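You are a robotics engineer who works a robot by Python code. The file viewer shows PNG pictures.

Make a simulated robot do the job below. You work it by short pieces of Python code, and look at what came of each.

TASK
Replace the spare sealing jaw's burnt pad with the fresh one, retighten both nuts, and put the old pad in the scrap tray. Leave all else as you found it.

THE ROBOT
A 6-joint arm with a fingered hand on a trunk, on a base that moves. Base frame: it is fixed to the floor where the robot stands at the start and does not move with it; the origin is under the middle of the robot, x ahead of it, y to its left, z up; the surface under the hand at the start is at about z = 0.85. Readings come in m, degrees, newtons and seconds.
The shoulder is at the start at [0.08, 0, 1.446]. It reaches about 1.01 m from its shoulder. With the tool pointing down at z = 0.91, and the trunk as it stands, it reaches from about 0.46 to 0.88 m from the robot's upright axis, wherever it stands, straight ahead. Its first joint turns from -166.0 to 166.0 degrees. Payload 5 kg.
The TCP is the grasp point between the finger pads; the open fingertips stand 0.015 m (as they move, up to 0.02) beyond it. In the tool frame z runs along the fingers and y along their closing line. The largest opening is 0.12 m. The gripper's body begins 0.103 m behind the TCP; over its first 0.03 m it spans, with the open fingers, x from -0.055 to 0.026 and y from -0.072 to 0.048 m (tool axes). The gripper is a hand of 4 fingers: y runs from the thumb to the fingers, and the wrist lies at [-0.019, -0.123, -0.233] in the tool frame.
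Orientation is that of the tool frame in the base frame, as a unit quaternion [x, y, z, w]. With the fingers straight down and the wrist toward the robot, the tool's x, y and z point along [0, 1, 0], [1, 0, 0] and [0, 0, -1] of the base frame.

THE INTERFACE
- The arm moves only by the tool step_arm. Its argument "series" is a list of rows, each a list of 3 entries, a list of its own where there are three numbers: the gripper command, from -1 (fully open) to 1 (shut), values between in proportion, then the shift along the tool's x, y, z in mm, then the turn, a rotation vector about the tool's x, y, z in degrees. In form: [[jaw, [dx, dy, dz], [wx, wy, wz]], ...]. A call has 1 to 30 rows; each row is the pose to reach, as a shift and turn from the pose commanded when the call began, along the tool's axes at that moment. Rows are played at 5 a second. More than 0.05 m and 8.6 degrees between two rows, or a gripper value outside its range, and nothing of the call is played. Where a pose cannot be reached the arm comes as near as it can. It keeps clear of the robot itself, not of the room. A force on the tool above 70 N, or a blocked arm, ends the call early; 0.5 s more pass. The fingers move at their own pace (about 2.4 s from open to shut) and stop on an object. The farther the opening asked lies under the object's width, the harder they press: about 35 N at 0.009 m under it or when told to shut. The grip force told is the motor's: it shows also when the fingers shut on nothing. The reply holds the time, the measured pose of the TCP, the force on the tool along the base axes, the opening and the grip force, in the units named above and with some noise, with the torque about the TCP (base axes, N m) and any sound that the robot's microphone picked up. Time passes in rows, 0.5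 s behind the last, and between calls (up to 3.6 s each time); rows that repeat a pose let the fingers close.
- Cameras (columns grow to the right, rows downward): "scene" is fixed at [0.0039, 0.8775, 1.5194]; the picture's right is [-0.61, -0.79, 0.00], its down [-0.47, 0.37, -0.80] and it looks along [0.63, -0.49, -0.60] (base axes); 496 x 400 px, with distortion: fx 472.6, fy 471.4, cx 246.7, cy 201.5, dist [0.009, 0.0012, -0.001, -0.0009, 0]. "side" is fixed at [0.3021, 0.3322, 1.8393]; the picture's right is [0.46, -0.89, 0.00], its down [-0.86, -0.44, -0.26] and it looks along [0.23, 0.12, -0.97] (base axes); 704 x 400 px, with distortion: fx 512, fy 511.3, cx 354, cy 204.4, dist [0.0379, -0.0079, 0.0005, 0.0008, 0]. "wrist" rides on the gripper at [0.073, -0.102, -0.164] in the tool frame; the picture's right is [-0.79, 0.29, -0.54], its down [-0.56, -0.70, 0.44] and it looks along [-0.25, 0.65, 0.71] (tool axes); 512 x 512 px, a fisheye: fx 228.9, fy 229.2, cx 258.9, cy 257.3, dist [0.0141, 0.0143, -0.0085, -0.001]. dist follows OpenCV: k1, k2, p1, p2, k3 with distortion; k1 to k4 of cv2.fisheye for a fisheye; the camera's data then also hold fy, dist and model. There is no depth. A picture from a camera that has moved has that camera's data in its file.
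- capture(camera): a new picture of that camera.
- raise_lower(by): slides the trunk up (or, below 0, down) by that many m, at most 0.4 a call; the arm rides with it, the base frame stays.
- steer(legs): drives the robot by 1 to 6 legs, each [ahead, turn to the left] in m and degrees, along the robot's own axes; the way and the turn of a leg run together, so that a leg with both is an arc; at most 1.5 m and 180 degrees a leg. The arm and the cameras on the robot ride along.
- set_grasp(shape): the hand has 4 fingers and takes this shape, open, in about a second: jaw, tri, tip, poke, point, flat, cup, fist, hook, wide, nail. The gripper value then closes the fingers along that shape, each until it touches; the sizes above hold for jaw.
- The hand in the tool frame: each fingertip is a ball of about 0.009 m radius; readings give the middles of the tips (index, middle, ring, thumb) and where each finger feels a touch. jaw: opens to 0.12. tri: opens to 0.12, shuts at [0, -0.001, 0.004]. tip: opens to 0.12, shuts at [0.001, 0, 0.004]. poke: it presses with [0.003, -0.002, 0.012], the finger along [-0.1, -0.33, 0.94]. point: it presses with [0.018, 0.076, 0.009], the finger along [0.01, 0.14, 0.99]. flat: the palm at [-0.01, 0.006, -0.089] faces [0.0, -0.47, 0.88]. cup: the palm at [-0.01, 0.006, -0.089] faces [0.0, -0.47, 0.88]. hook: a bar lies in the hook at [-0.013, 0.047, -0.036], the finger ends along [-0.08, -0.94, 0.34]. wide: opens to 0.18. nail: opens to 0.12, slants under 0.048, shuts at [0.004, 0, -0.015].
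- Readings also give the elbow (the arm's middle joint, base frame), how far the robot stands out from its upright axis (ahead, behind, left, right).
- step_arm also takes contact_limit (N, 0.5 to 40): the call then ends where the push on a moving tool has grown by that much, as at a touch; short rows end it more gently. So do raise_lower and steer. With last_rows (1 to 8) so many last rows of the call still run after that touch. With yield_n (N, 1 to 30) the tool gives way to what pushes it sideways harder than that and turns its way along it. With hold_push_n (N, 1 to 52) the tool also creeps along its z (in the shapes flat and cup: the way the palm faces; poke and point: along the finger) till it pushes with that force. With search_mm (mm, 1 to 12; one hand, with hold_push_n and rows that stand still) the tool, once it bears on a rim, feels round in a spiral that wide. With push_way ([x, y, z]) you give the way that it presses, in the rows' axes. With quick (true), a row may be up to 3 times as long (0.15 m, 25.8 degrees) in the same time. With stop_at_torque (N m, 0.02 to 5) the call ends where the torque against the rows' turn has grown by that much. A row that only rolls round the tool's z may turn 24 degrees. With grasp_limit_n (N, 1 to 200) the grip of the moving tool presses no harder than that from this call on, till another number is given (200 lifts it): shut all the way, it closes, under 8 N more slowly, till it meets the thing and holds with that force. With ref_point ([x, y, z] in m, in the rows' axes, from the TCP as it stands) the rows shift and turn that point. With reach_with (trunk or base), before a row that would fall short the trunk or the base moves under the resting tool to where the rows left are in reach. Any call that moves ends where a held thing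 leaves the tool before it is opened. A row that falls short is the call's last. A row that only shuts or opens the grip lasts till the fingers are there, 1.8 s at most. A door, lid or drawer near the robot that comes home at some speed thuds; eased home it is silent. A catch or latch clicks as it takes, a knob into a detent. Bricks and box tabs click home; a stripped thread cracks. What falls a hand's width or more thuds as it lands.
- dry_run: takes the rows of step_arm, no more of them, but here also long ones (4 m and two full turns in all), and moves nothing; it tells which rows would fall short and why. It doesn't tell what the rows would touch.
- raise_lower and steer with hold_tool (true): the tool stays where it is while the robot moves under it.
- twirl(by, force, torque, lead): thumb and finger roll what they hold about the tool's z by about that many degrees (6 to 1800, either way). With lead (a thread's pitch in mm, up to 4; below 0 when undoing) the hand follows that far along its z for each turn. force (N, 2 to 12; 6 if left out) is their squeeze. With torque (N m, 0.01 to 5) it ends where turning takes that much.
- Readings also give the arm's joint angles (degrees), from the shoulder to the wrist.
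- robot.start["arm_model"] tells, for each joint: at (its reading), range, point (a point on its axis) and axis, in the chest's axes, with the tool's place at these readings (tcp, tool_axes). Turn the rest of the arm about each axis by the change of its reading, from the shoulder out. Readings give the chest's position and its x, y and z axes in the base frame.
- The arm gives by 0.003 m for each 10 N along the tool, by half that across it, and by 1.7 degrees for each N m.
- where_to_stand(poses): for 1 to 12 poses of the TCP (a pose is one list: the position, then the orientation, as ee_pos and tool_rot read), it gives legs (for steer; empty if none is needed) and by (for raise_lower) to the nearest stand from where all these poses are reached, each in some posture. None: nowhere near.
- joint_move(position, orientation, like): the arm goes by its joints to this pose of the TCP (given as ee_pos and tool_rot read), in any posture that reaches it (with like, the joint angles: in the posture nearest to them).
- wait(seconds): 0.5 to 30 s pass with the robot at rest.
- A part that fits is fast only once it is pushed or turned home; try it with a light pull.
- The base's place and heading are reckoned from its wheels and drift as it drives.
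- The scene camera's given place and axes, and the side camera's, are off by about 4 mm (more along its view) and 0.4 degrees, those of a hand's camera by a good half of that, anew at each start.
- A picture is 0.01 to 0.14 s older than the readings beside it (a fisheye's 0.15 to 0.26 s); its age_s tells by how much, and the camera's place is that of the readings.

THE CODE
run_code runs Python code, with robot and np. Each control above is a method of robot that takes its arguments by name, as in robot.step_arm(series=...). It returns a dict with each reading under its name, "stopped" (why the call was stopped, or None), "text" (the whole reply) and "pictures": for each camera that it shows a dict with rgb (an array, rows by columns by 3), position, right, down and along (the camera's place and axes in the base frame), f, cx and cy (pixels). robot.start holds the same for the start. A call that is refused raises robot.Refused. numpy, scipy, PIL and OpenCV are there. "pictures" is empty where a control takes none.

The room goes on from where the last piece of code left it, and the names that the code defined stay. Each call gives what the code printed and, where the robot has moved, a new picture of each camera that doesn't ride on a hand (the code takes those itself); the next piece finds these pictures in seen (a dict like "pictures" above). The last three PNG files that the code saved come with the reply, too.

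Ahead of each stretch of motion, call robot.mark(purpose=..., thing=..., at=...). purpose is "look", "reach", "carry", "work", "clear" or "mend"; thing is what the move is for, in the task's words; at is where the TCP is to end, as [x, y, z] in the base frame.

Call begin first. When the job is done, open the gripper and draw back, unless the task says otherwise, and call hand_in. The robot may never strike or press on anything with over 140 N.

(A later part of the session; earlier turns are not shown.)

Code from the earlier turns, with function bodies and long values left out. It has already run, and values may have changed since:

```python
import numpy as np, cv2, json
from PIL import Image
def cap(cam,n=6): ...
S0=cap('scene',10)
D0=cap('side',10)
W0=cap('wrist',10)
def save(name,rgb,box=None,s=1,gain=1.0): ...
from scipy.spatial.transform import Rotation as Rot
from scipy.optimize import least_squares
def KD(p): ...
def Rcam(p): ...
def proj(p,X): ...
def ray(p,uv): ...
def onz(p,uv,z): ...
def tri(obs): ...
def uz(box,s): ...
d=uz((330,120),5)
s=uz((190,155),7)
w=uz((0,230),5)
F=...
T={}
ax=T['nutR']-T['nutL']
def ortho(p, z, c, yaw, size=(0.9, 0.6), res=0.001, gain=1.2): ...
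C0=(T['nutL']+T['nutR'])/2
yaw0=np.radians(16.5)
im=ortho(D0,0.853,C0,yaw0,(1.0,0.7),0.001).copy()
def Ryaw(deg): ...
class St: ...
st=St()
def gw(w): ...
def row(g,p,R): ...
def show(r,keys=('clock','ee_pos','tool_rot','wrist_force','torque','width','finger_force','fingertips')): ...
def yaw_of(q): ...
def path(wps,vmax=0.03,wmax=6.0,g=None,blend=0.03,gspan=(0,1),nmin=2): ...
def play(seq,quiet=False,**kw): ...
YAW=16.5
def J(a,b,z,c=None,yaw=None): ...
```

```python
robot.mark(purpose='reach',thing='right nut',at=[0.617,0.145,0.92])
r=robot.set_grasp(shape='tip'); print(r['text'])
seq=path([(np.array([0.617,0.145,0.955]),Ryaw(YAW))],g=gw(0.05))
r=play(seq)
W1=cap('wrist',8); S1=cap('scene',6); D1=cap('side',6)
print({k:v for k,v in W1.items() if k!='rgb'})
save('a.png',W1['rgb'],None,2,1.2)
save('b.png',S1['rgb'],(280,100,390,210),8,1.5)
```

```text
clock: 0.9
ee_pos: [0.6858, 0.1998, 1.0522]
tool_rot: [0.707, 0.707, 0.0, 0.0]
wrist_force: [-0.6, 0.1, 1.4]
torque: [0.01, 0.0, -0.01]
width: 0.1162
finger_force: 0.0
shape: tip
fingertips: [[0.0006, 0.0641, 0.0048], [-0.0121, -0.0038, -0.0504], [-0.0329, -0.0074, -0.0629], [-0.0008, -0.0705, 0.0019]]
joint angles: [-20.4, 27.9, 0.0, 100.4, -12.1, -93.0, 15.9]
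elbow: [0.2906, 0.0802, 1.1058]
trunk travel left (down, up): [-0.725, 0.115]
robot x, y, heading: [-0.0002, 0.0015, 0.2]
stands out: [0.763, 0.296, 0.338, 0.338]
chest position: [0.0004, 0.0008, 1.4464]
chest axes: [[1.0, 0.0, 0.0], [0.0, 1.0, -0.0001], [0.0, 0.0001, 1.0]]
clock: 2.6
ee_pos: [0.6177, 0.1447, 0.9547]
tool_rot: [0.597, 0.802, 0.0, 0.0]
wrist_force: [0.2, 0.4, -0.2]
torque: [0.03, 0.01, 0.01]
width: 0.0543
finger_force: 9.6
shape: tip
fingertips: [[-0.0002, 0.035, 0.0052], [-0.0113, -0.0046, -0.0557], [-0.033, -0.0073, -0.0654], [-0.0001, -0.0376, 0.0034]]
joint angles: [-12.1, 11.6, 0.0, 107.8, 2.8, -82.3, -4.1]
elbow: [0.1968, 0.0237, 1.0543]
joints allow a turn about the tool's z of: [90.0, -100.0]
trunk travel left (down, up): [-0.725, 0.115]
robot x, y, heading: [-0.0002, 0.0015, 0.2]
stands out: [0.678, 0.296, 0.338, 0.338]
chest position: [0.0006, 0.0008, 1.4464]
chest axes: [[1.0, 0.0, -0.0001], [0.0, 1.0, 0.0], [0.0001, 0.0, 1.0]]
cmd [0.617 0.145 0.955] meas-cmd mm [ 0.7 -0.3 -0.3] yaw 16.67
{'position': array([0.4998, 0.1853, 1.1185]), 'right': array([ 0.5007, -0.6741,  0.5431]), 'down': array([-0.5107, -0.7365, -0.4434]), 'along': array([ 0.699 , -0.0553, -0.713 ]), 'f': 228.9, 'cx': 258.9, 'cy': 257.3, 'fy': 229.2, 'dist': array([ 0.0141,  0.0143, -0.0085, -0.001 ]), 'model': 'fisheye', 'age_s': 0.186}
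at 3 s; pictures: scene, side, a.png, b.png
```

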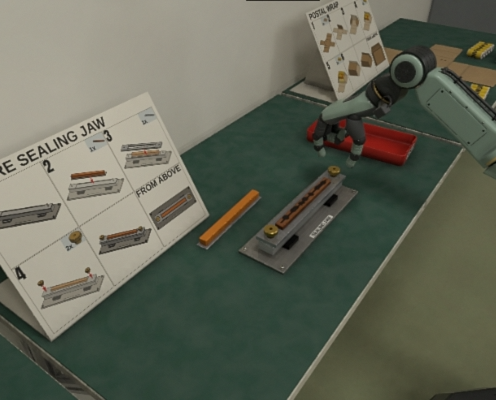

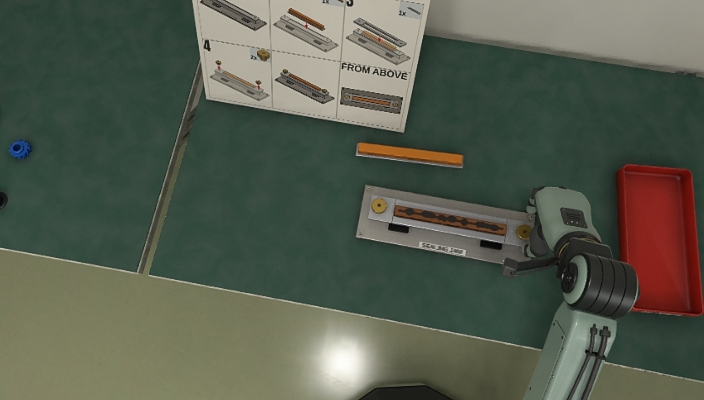

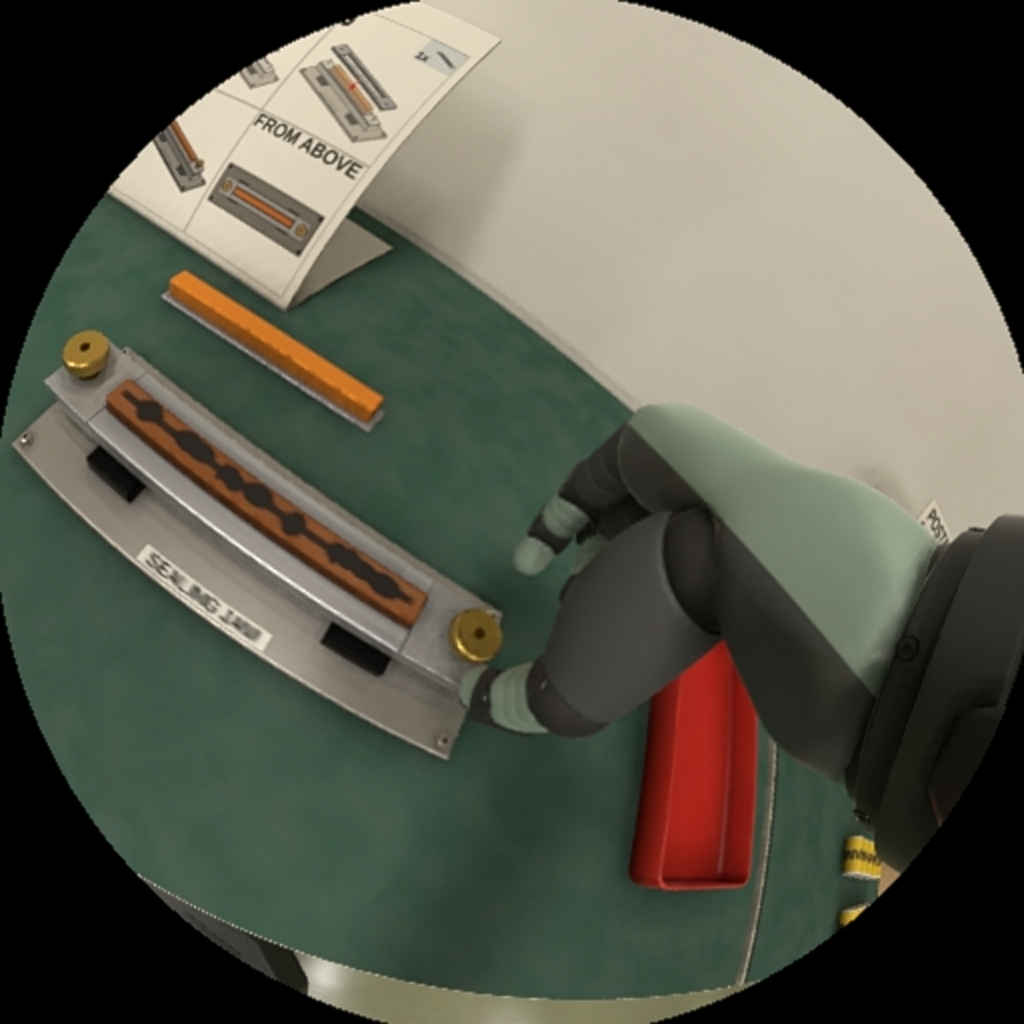

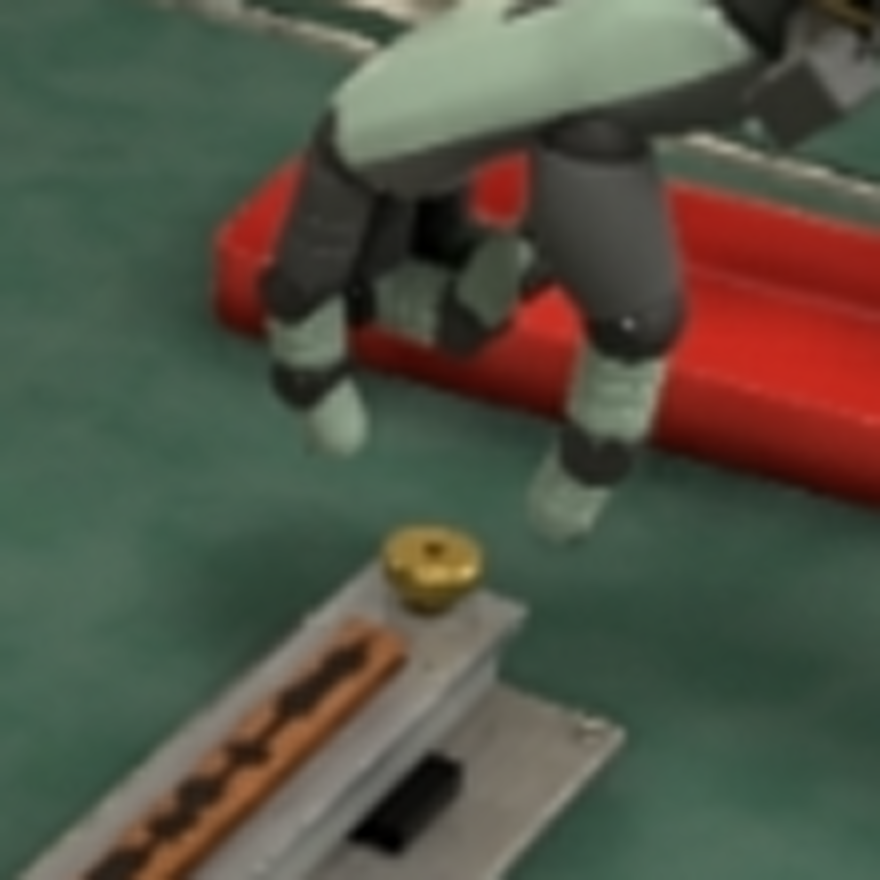

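```python
save('a.png',W1['rgb'],(150,250,290,390),8,1.3)
save('b.png',W1['rgb'],(0,120,130,260),8,1.3)
save('c.png',W1['rgb'],(120,160,220,240),8,1.3)
```

```text
at 3 s; pictures: a.png, b.png, c.png
```

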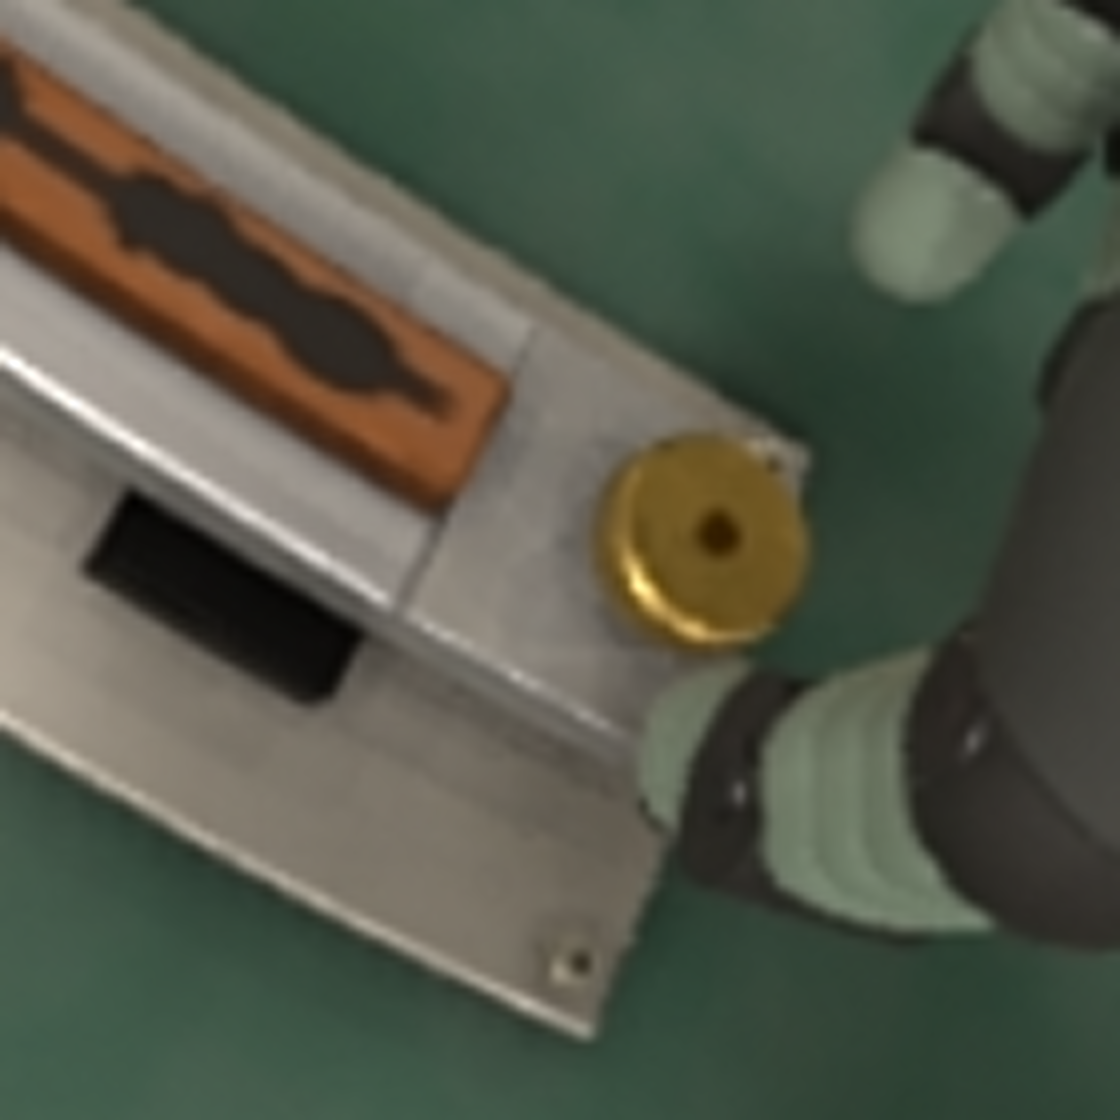

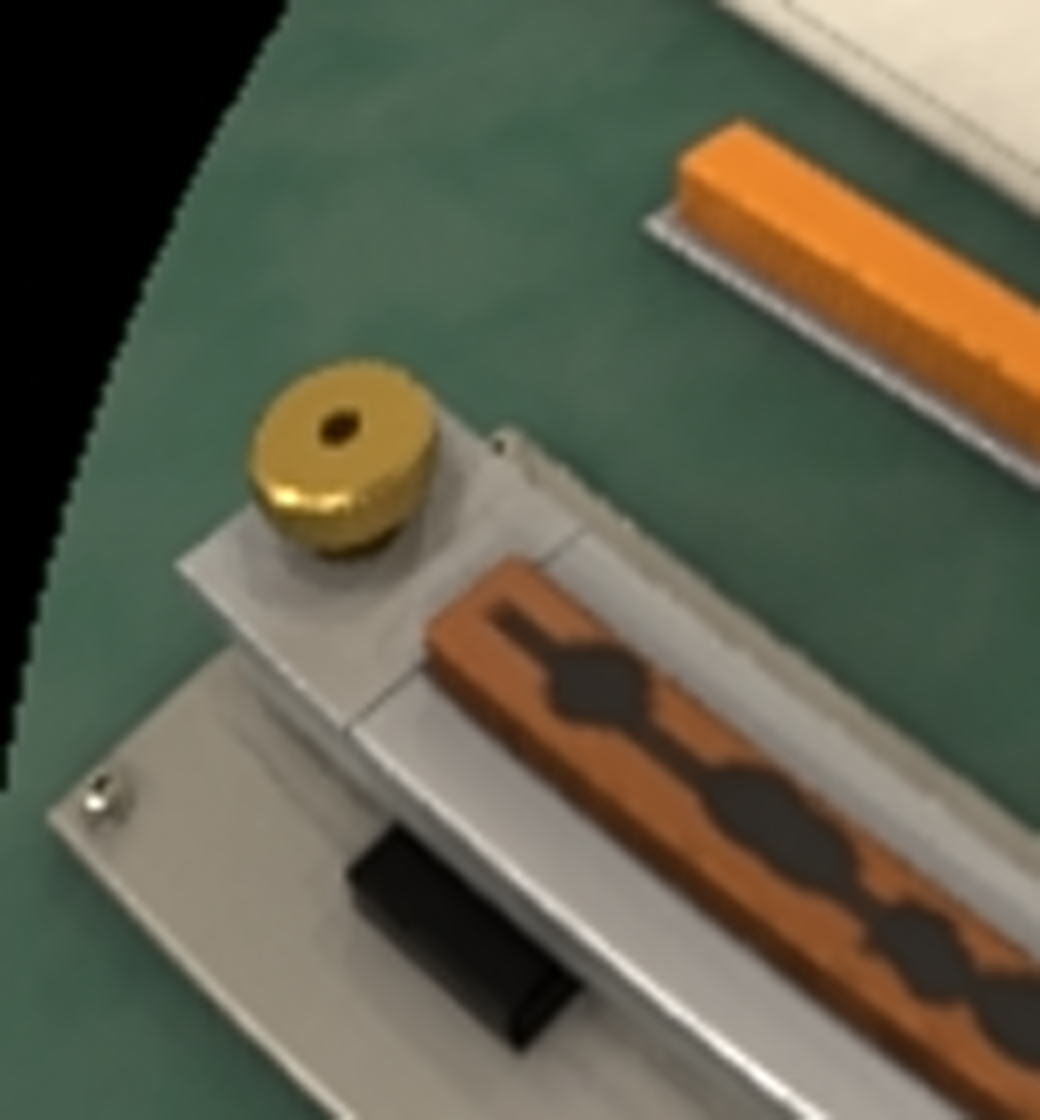

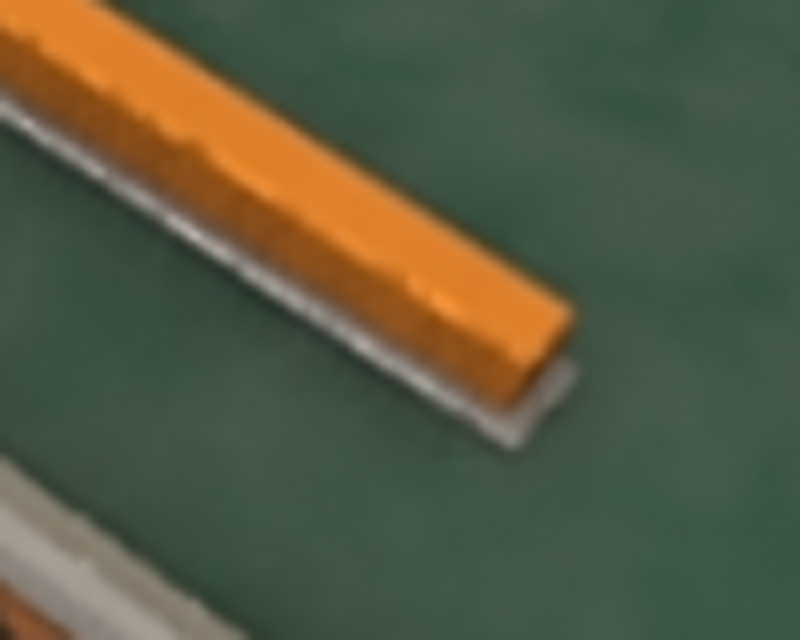

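```python
wa=uz((150,250),8); wb=uz((0,120),8); wc=uz((120,160),8)
W0['name']='wrist';W1['name']='wrist';D0['name']='side';S0['name']='scene'
F['nutR'].append((W1,wa(717,532))); F['nutL'].append((W1,wb(340,427)))
F['scrNR'].append((W1,wa(579,962))); F['scrNL'].append((W1,wb(102,786))); F['scrFL'].append((W1,wb(499,446))); F['scrFR'].append((W1,wa(773,462)))
F['frNL'].append((W1,wb(176,566)))
F['newFL'].append((W1,wb(742,119))); F['newNL'].append((W1,wb(678,163))); F['nbNL'].append((W1,wb(643,222)))
F['newFR'].append((W1,wc(577,308))); F['newNR'].append((W1,wc(530,366))); F['nbNR'].append((W1,wc(515,448)))
F['oldFL'].append((W1,wb(517,554))); F['oldNL'].append((W1,wb(424,627))); F['oldFR'].append((W1,wa(513,380))); F['oldNR'].append((W1,wa(447,490)))
F['seamNL']=[(W0,w(189,686)),(W1,wb(347,729)),(D0,d(311,511))]
F['seamFL']=[(W0,w(236,505)),(W1,wb(588,528)),(D0,d(328,395))]
F['seamNR']=[(W0,w(976,888)),(W1,wa(400,606)),(D0,d(873,612))]
F['seamFR']=[(W0,w(995,728)),(W1,wa(535,325)),(D0,d(883,494))]
F['plNL']=[(D0,d(130,583)),(S0,s(657,826)),(W1,wb(47,817))]
F['plNR']=[(D0,d(998,744)),(S0,s(1177,258)),(W0,w(1116,980)),(W1,wa(592,1040))]
F['plFL']=[(D0,d(180,324)),(S0,s(340,668)),(W0,w(132,354)),(W1,wb(509,425))]
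def corr(p,x):
    q=dict(p); R=Rcam(p); R2=Rot.from_rotvec(x[3:6]).as_matrix()@R
    q['position']=np.array(p['position'])+R.T@x[:3]; q['right'],q['down'],q['along']=R2; return q
names=['wrist','side','scene']
def BA(F,groups,fixed=[],sig={'wrist':0.3,'side':0.3,'scene':0.3}):
    keys=list(F); views=[]
    for k in keys:
        for p,uv in F[k]:
            if p['name']=='wrist' and not any(p is v for v in views): views.append(p)
    x0=np.r_[np.zeros(18),np.zeros(6*len(views)),np.concatenate([tri(F[k])[0] if len(F[k])>1 else T[k] for k in keys])]
    o=18+6*len(views)
    def res(x):
        cams={n:x[6*i:6*i+6] for i,n in enumerate(names)}; X={k:x[o+3*i:o+3*i+3] for i,k in enumerate(keys)}
        cache={}; out=[]
        def cam(p):
            if id(p) not in cache:
                xx=cams[p['name']].copy()
                for j,v in enumerate(views):
                    if v is p: xx=xx+x[18+6*j:24+6*j]
                cache[id(p)]=corr(p,xx)
            return cache[id(p)]
        for k in keys:
            for p,uv in F[k]: out+=list((proj(cam(p),X[k])[0]-uv)/sig[p['name']])
        for n in names:
            sp,sr=(0.002,np.radians(0.2)) if n=='wrist' else (0.004,np.radians(0.35))
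            out+=list(cams[n][:3]/np.array([sp,sp,sp*1.5]))+list(cams[n][3:]/sr)
        for j in range(len(views)): out+=list(x[18+6*j:21+6*j]/0.0003)+list(x[21+6*j:24+6*j]/np.radians(0.05))
        for g in groups:
            z=np.array([X[k][2] for k in g]); out+=list((z-z.mean())/0.0002)
        for p,Xf,uv,sg in fixed: out+=list((proj(cam(p),Xf)[0]-uv)/sg)
        return np.array(out)
    sol=least_squares(res,x0,loss='soft_l1',x_scale=0.001)
    x=sol.x; cams={n:x[6*i:6*i+6] for i,n in enumerate(names)}; X={k:x[o+3*i:o+3*i+3] for i,k in enumerate(keys)}
    cov=np.linalg.inv(sol.jac.T@sol.jac); sd=np.sqrt(np.diag(cov))
    print('rms',np.sqrt(np.mean(sol.fun**2)))
    for i,n in enumerate(names): print(n,np.round(cams[n][:3]*1000,1),np.round(np.degrees(cams[n][3:]),2),'sd',np.round(sd[6*i:6*i+3]*1000,1))
    return cams,X,{k:sd[o+3*i:o+3*i+3] for i,k in enumerate(keys)}
groups=[['nutL','nutR'],['scrFL','scrNL','scrNR','scrFR'],['frFL','frNL','frNR','seamNL','seamFL','seamNR','seamFR'],['newFL','newNL','newFR','newNR'],['nbNL','nbNR'],['oldFL','oldNL','oldFR','oldNR'],['plNL','plNR','plFL']]
CAM,X,SD=BA(F,groups)
C0=(X['nutL']+X['nutR'])/2; ax=X['nutR']-X['nutL']; YAW=np.degrees(np.arctan2(ax[1],ax[0]))+90; print(C0,YAW)
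def toJ(p):
    y=np.radians(YAW); dd=np.asarray(p)-C0
    return np.array([dd[0]*np.sin(y)-dd[1]*np.cos(y),dd[0]*np.cos(y)+dd[1]*np.sin(y),p[2]])
for k in X: print(k,np.round(X[k],4),np.round(toJ(X[k])*1000,1),np.round(SD[k]*1000,1))
```

```text
rms 0.8268782811134037
wrist [-1.7 -0.2 -0.6] [-0.18 -0.   -0.07] sd [2.1 1.6 2.2]
side [ 1.1  3.3 -1.4] [-0.19  0.01 -0.18] sd [3.1 3.6 3.3]
scene [-0.9 -1.7 -2. ] [ 0.25 -0.02  0.17] sd [3.  3.3 4.2]
[0.57972307 0.27312903 0.91759158] 16.585582619356828
nutL [0.5412 0.4024 0.9176] [-134.9   -0.   917.6] [1.9 1.9 2.8]
nutR [0.6182 0.1438 0.9176] [134.9  -0.  917.6] [1.7 1.6 2.8]
scrFL [0.5777 0.4411 0.8595] [-161.5   46.   859.5] [2.  2.  2.9]
scrNL [0.4892 0.4144 0.8595] [-161.2  -46.4  859.5] [2.1 2.  2.9]
scrNR [0.5821 0.1058 0.8595] [161.1 -45.5 859.5] [1.8 1.6 2.9]
scrFR [0.6701 0.1325 0.8595] [160.6  46.5 859.5] [1.8 1.7 2.9]
frFL [0.5587 0.4256 0.8979] [-152.1   23.4  897.9] [2.  2.  2.8]
frNL [0.5131 0.4115 0.8979] [-151.6  -24.3  897.9] [2.  1.9 2.8]
frNR [0.5999 0.1208 0.8979] [151.8 -24.1 897.9] [1.8 1.7 2.8]
newFL [0.6549 0.501  0.8675] [-196.9  137.1  867.5] [2.  2.2 3. ]
newNL [0.6378 0.495  0.8675] [-196.   118.9  867.5] [2.  2.2 3. ]
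newFR [0.7255 0.3032 0.8676] [ 12.8 148.3 867.6] [1.9 1.8 3. ]
newNR [0.7075 0.2975 0.8675] [ 13.1 129.4 867.5] [1.9 1.8 3. ]
nbNL [0.6318 0.4974 0.8508] [-200.1  113.9  850.8] [2.1 2.2 3.1]
nbNR [0.706  0.292  0.8507] [ 18.  126.4 850.7] [1.9 1.8 3.1]
oldFL [0.5586 0.3752 0.9061] [-103.9    8.9  906.1] [1.9 1.9 2.8]
oldNL [0.5417 0.3706 0.9061] [-104.3   -8.6  906.1] [1.9 1.9 2.8]
oldFR [0.6188 0.1754 0.9061] [104.9   9.5 906.1] [1.7 1.6 2.8]
oldNR [0.6013 0.1707 0.9061] [104.4  -8.6 906.1] [1.8 1.6 2.8]
seamNL [0.5267 0.3674 0.898 ] [-105.5  -23.9  898. ] [1.9 1.9 2.8]
seamFL [0.5723 0.3813 0.8979] [-105.8   23.8  897.9] [1.9 1.9 2.8]
seamNR [0.5879 0.1649 0.8979] [106.1 -23.1 897.9] [1.7 1.6 2.8]
seamFR [0.6318 0.1783 0.8979] [105.8  22.8 897.9] [1.7 1.6 2.8]
plNL [0.4788 0.4193 0.8551] [-168.9  -55.   855.1] [2.  2.  2.9]
plNR [0.5758 0.0951 0.8551] [169.5 -54.6 855.1] [1.8 1.6 2.9]
plFL [0.5837 0.4509 0.8551] [-169.2   54.6  855.1] [2.  2.  2.9]
at 3 s; pictures: none, as the robot has not moved
```

```python
def cc(p,name=None):
    return corr(p,CAM[name or p.get('name','wrist')])
def overlay(name,p,box,s,polys=(),pts=(),gain=1.3):
    a=np.clip(np.asarray(p['rgb'],np.float32)*gain,0,255)[box[1]:box[3],box[0]:box[2]]
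    a=np.clip(cv2.resize(a,None,fx=s,fy=s,interpolation=cv2.INTER_CUBIC),0,255).astype(np.uint8).copy()
    def z(uv): return (uv-np.array(box[:2])+0.5)*s-0.5
    for item in polys:
        P3,col=item
        uv=z(proj(p,P3)); cv2.polylines(a,[np.round(uv*16).astype(np.int32)],False,col,1,cv2.LINE_AA,4)
    for P3,col in pts:
        for uv in z(proj(p,P3)): cv2.circle(a,tuple(np.round(uv).astype(int)),2,col,-1)
    if name: Image.fromarray(a).save(name)
    return a
def ball(p,c,r):
    v=c-p['position']; v/=np.linalg.norm(v); e1=np.cross(v,[0,0.3,1]); e1/=np.linalg.norm(e1); e2=np.cross(v,e1)
    t=np.linspace(0,2*np.pi,40); return c+r*(np.cos(t)[:,None]*e1+np.sin(t)[:,None]*e2)
def circ(c,r):
    t=np.linspace(0,2*np.pi,60); return np.asarray(c)+r*np.c_[np.cos(t),np.sin(t),0*t]
def tipsW(r):
    R=Rot.from_quat(r['tool_rot']).as_matrix(); return np.array(r['ee_pos'])+np.array(r['fingertips'])@R.T
t0=tipsW(robot.start); t1=tipsW(st.last)
RED=(255,0,0);BLU=(0,120,255);YEL=(255,255,0)
overlay('a.png',cc(W0),(245,225,325,290),14,[(ball(W0,t,0.009),RED) for t in t0],gain=1.8)
overlay('b.png',cc(W1),(205,255,295,375),9,[(ball(W1,t,0.009),RED) for t in t1]+[(circ(X['nutR'],0.014),BLU),(circ(X['nutR']-[0,0,0.01],0.014),BLU)],gain=1.5)
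S1['name']='scene'
overlay('c.png',cc(S1),(305,135,375,190),14,[(ball(S1,t,0.009),RED) for t in t1]+[(circ(X['nutR'],0.014),BLU),(circ(X['nutR']-[0,0,0.01],0.014),BLU),(circ(X['nutR']-[0,0,0.02],0.008),BLU)],gain=1.5)
```

```text
at 3 s; pictures: a.png, b.png, c.png
```

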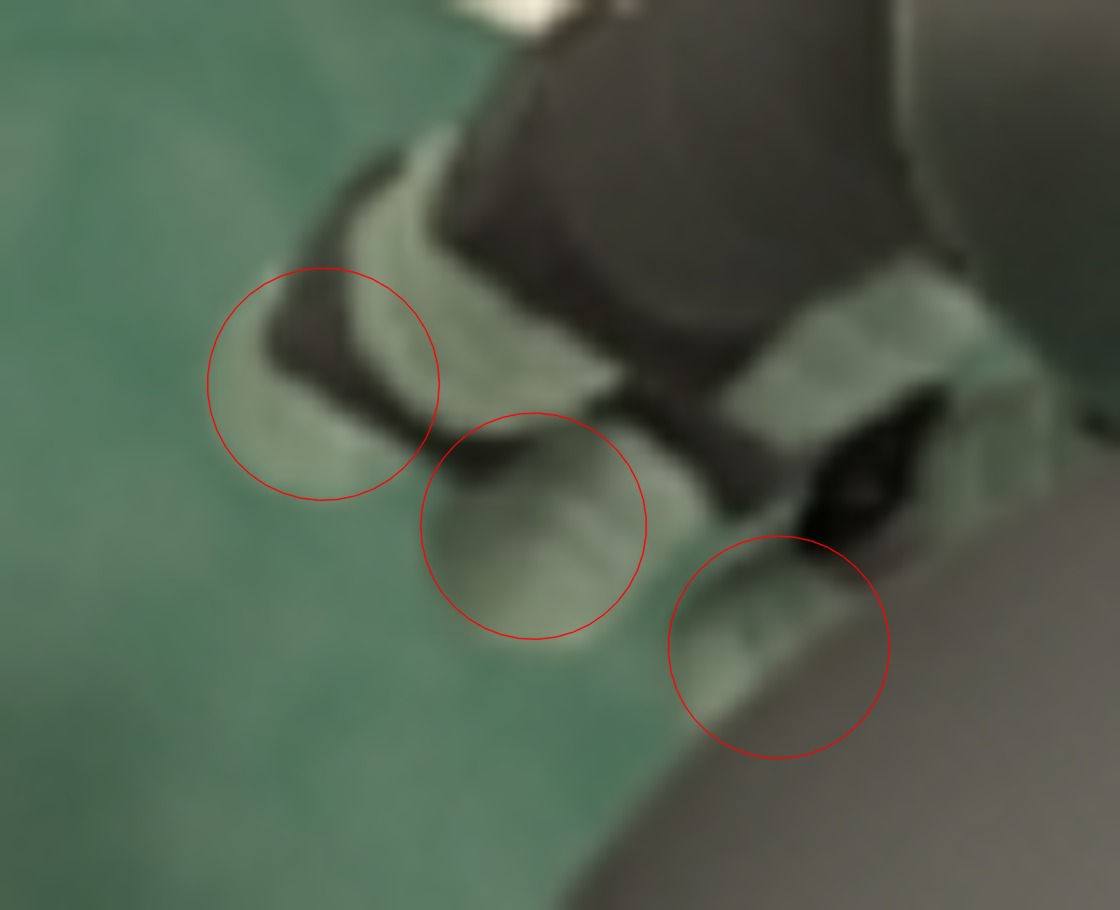

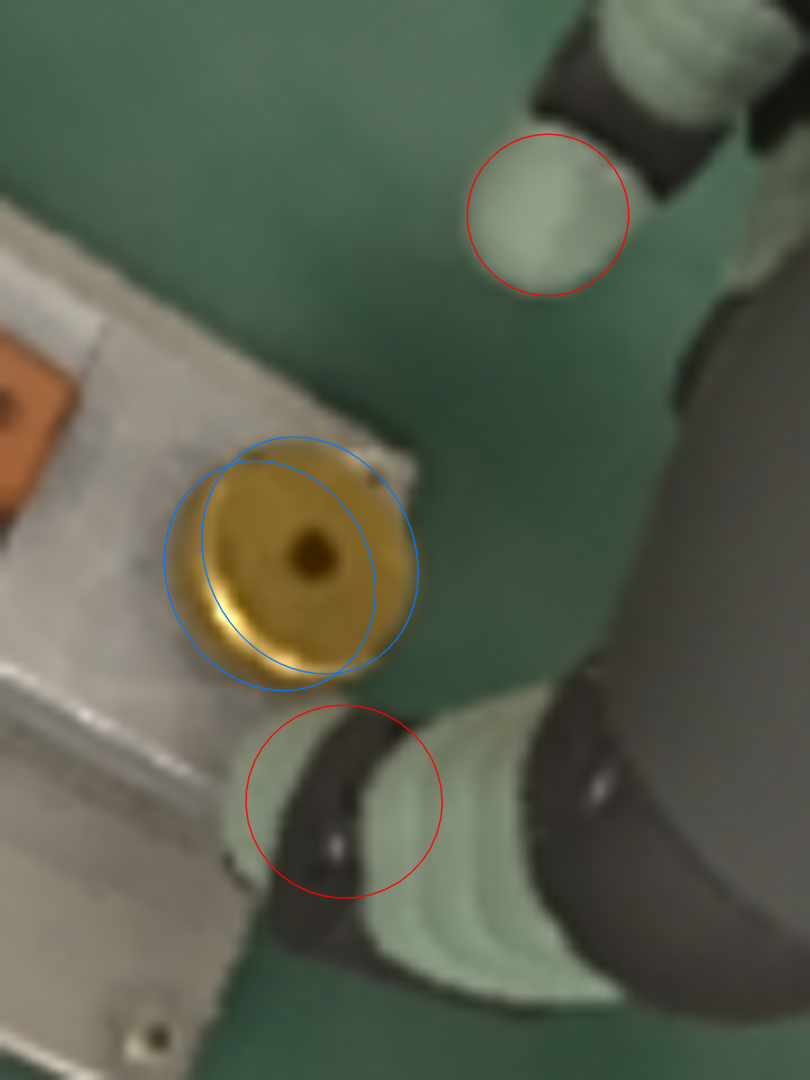

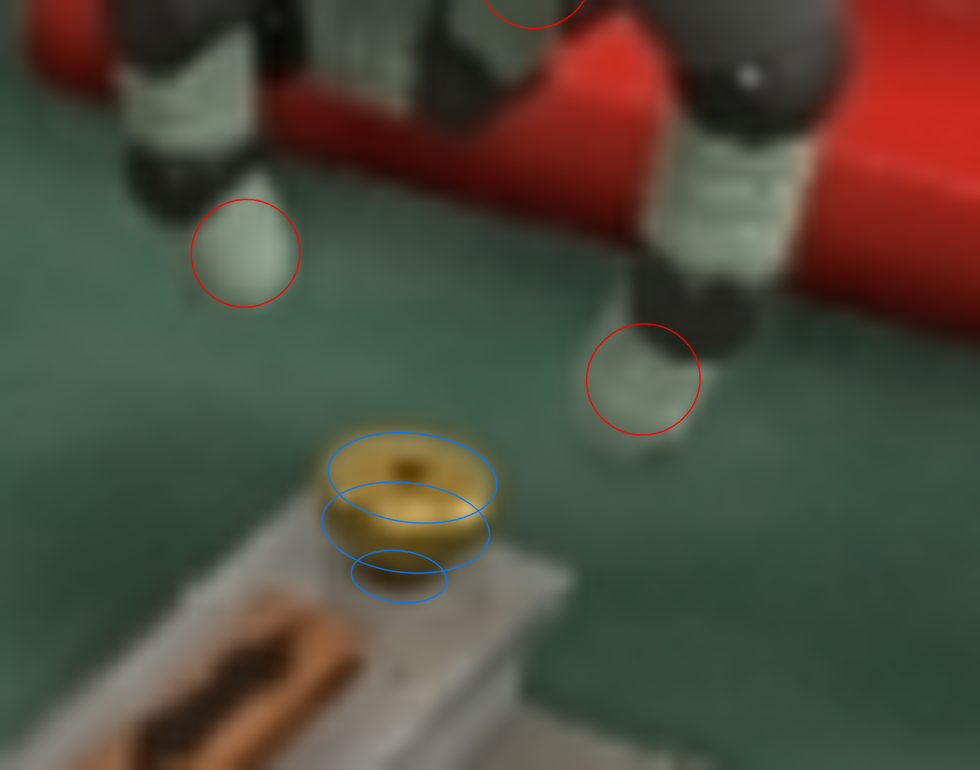

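```python
pR=np.array([X['nutR'][0],X['nutR'][1],0.9175]); RJ=Ryaw(YAW)
robot.mark(purpose='reach',thing='right nut',at=list(pR))
seq=path([(pR,RJ)],vmax=0.012,g=gw(0.040))
seq+=[(gw(0.018),pR,RJ)]*3
r=play(seq,grasp_limit_n=6)
W2=cap('wrist',8); S2=cap('scene',6); W2['name']='wrist'; S2['name']='scene'
t=tipsW(r)
overlay('a.png',cc(W2),(205,265,305,365),10,[(ball(W2,x,0.009),RED) for x in t[[0,3]]]+[(circ(X['nutR'],0.014),BLU)],gain=1.5)
overlay('b.png',cc(S2),(305,145,375,200),14,[(circ(X['nutR'],0.014),BLU)],gain=1.5)
```

```text
clock: 5.7
ee_pos: [0.6195, 0.1427, 0.9168]
tool_rot: [0.598, 0.802, 0.001, 0.001]
wrist_force: [1.1, 0.9, 1.3]
mean force: [0.52, 0.31, 0.31]
torque: [0.02, -0.03, 0.0]
width: 0.0256
finger_force: 5.7
shape: tip
fingertips: [[0.0012, 0.0214, 0.005], [-0.0111, -0.0039, -0.0665], [-0.0333, -0.0073, -0.0742], [0.0004, -0.0234, 0.0033]]
touch: [[0.0036, 0.0222, 0.0141], -, -, [-0.0002, -0.0149, 0.003]]
joint angles: [-11.9, 9.9, 0.0, 103.2, 2.9, -76.0, -4.5]
elbow: [0.1874, 0.0218, 1.0497]
joints allow a turn about the tool's z of: [100.0, -120.0]
trunk travel left (down, up): [-0.725, 0.115]
robot x, y, heading: [-0.0002, 0.0015, 0.2]
stands out: [0.676, 0.296, 0.338, 0.338]
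chest position: [0.0005, 0.0008, 1.4464]
chest axes: [[1.0, 0.0, -0.0001], [0.0, 1.0, -0.0001], [0.0001, 0.0001, 1.0]]
cmd [0.6182 0.1438 0.9175] meas-cmd mm [ 1.3 -1.1 -0.7] yaw 16.58
at 6 s; pictures: scene, side, a.png, b.png
```

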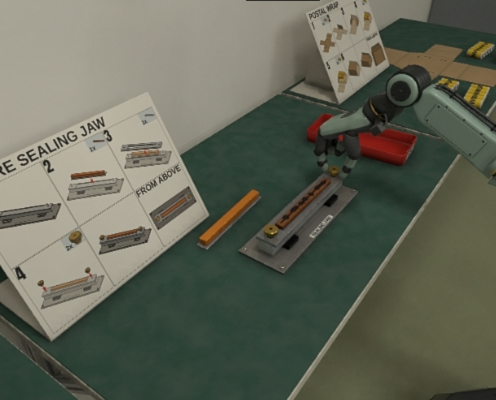

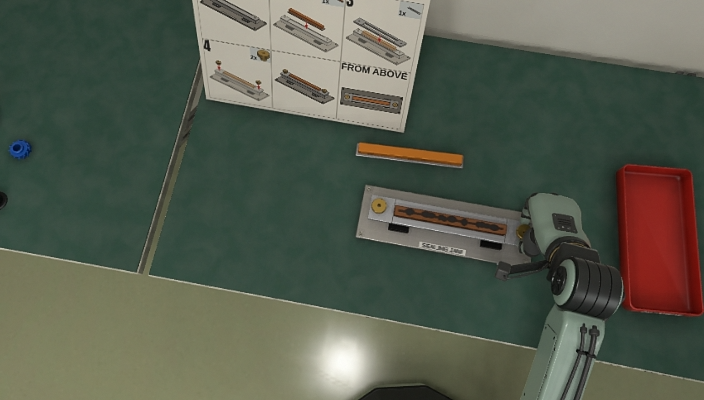

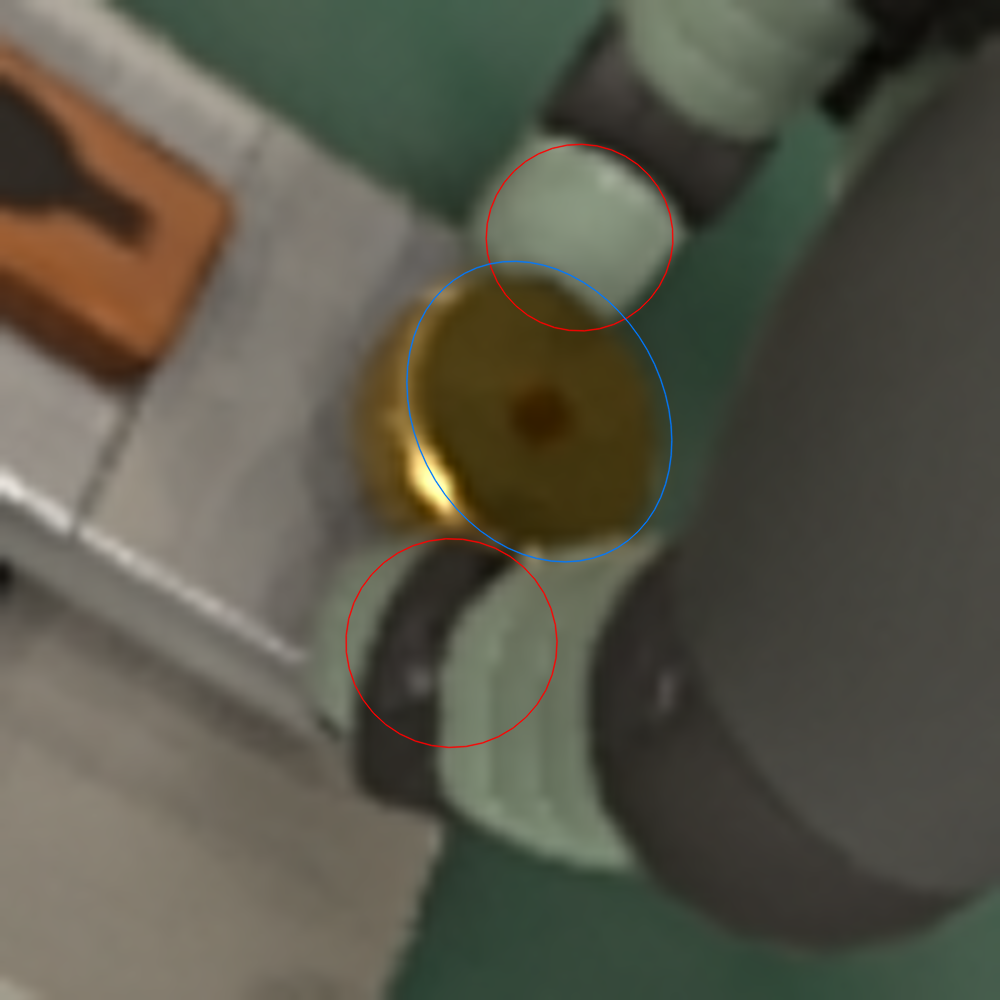

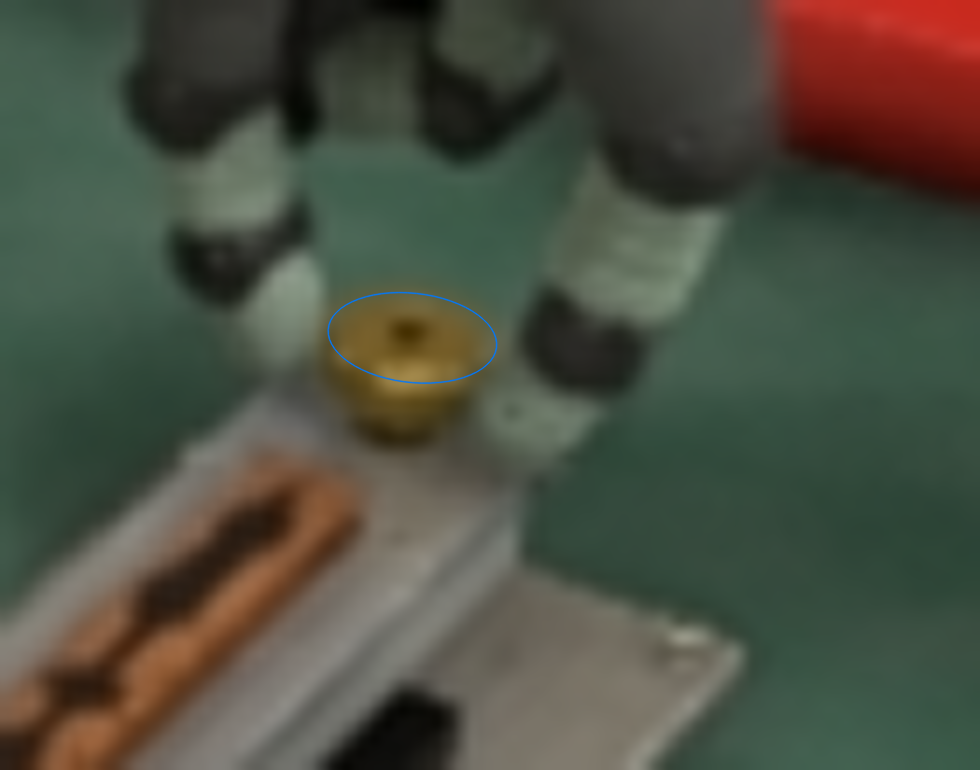

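```python
robot.mark(purpose='work',thing='right nut (undo)',at=[0.618,0.144,0.925])
r=robot.twirl(by=-360,force=10,lead=-2.0); print(r['text']); st.last=r
W3=cap('wrist',8); S3=cap('scene',6); W3['name']='wrist'; S3['name']='scene'
t=tipsW(r)
overlay('a.png',cc(W3),(205,265,305,365),10,[(ball(W3,x,0.009),RED) for x in t[[0,3]]]+[(circ(X['nutR'],0.014),BLU)],pts=[(X['nutR']+[0,0,k*0.001],YEL) for k in range(6)],gain=1.5)
overlay('b.png',cc(S3),(305,145,375,200),14,[(circ(X['nutR'],0.014),BLU)],gain=1.5)
```

```text
clock: 43.5
ee_pos: [0.6198, 0.1423, 0.9164]
tool_rot: [-0.437, 0.899, 0.002, -0.011]
wrist_force: [-3.9, 0.2, 2.3]
torque: [0.03, 0.15, 0.03]
width: 0.0226
finger_force: 10.2
shape: tip
fingertips: [[0.0011, 0.0222, 0.0053], [-0.0105, -0.0032, -0.0685], [-0.0325, -0.0055, -0.0783], [0.0015, -0.0198, 0.0027]]
touch: [[0.0009, 0.0168, 0.0069], -, -, [0.0008, -0.0114, 0.0031]]
joint angles: [-7.3, 46.2, 0.0, 42.7, 28.0, -115.2, -128.1]
elbow: [0.3994, 0.0431, 1.189]
trunk travel left (down, up): [-0.725, 0.115]
robot x, y, heading: [-0.0002, 0.0015, 0.2]
stands out: [0.791, 0.296, 0.338, 0.338]
chest position: [-0.0017, 0.0001, 1.4455]
chest axes: [[1.0, 0.0, 0.0006], [0.0, 1.0, 0.0001], [-0.0006, -0.0001, 1.0]]
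fingers rolled: -103.0
strokes: 5
stopped: the arm has no room for the strokes
at 43 s; pictures: scene, side, a.png, b.png
```

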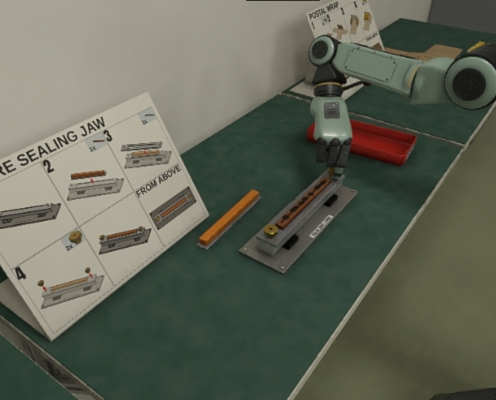

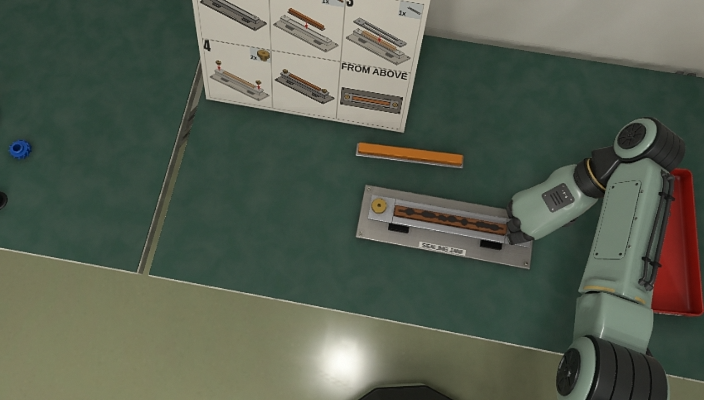

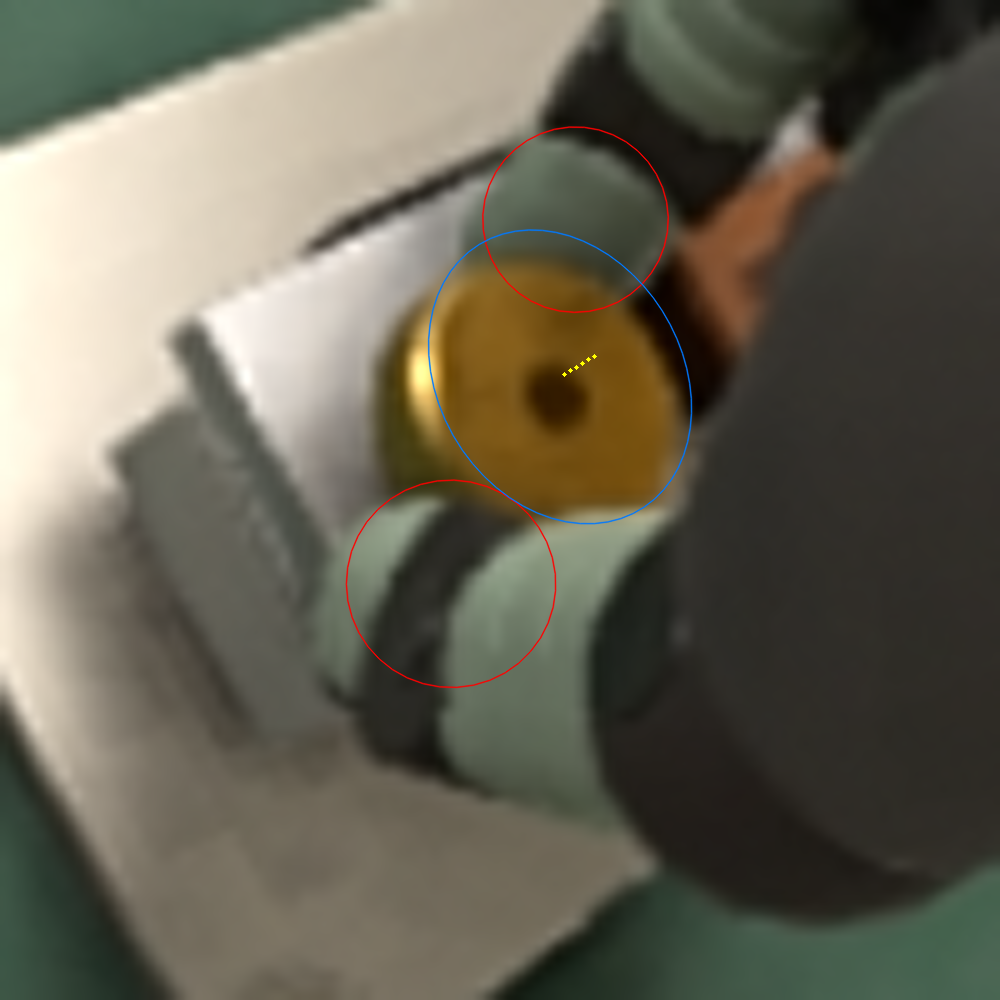

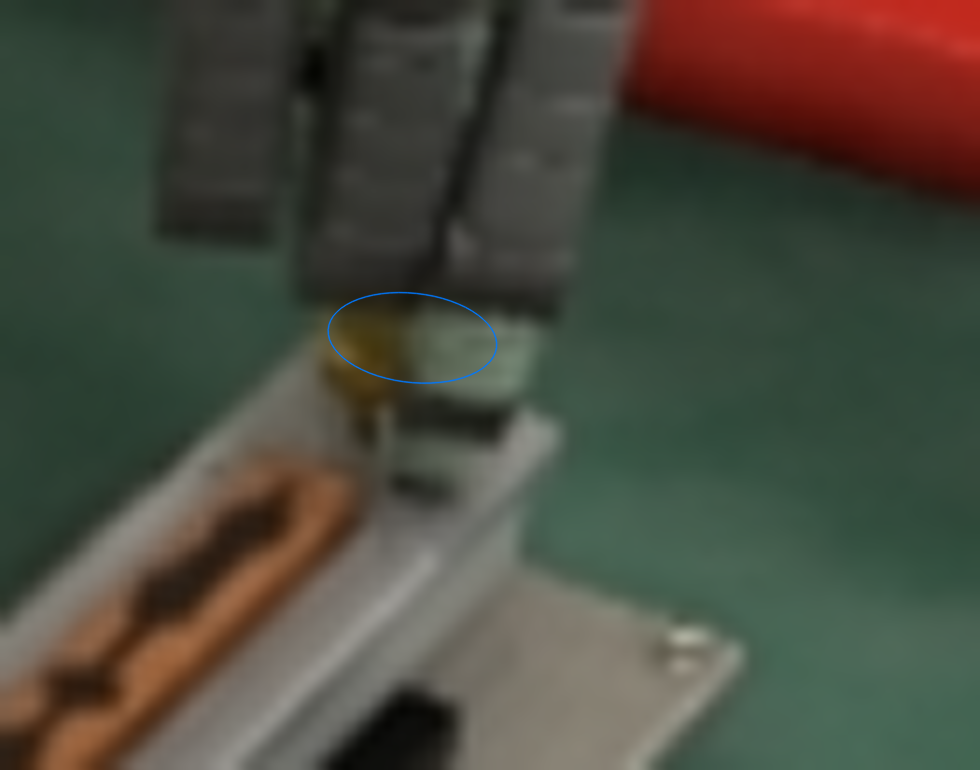

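```python
print(yaw_of(st.last['tool_rot']))
save('a.png',W3['rgb'],None,2,1.2)
overlay('b.png',cc(W3),(150,200,330,380),6,pts=[(X[k],RED) for k in X],gain=1.2)
overlay('c.png',cc(W2),(140,260,280,400),8,pts=[(X[k],RED) for k in X],gain=1.3)
```

```text
141.8415367009546
at 43 s; pictures: a.png, b.png, c.png
```

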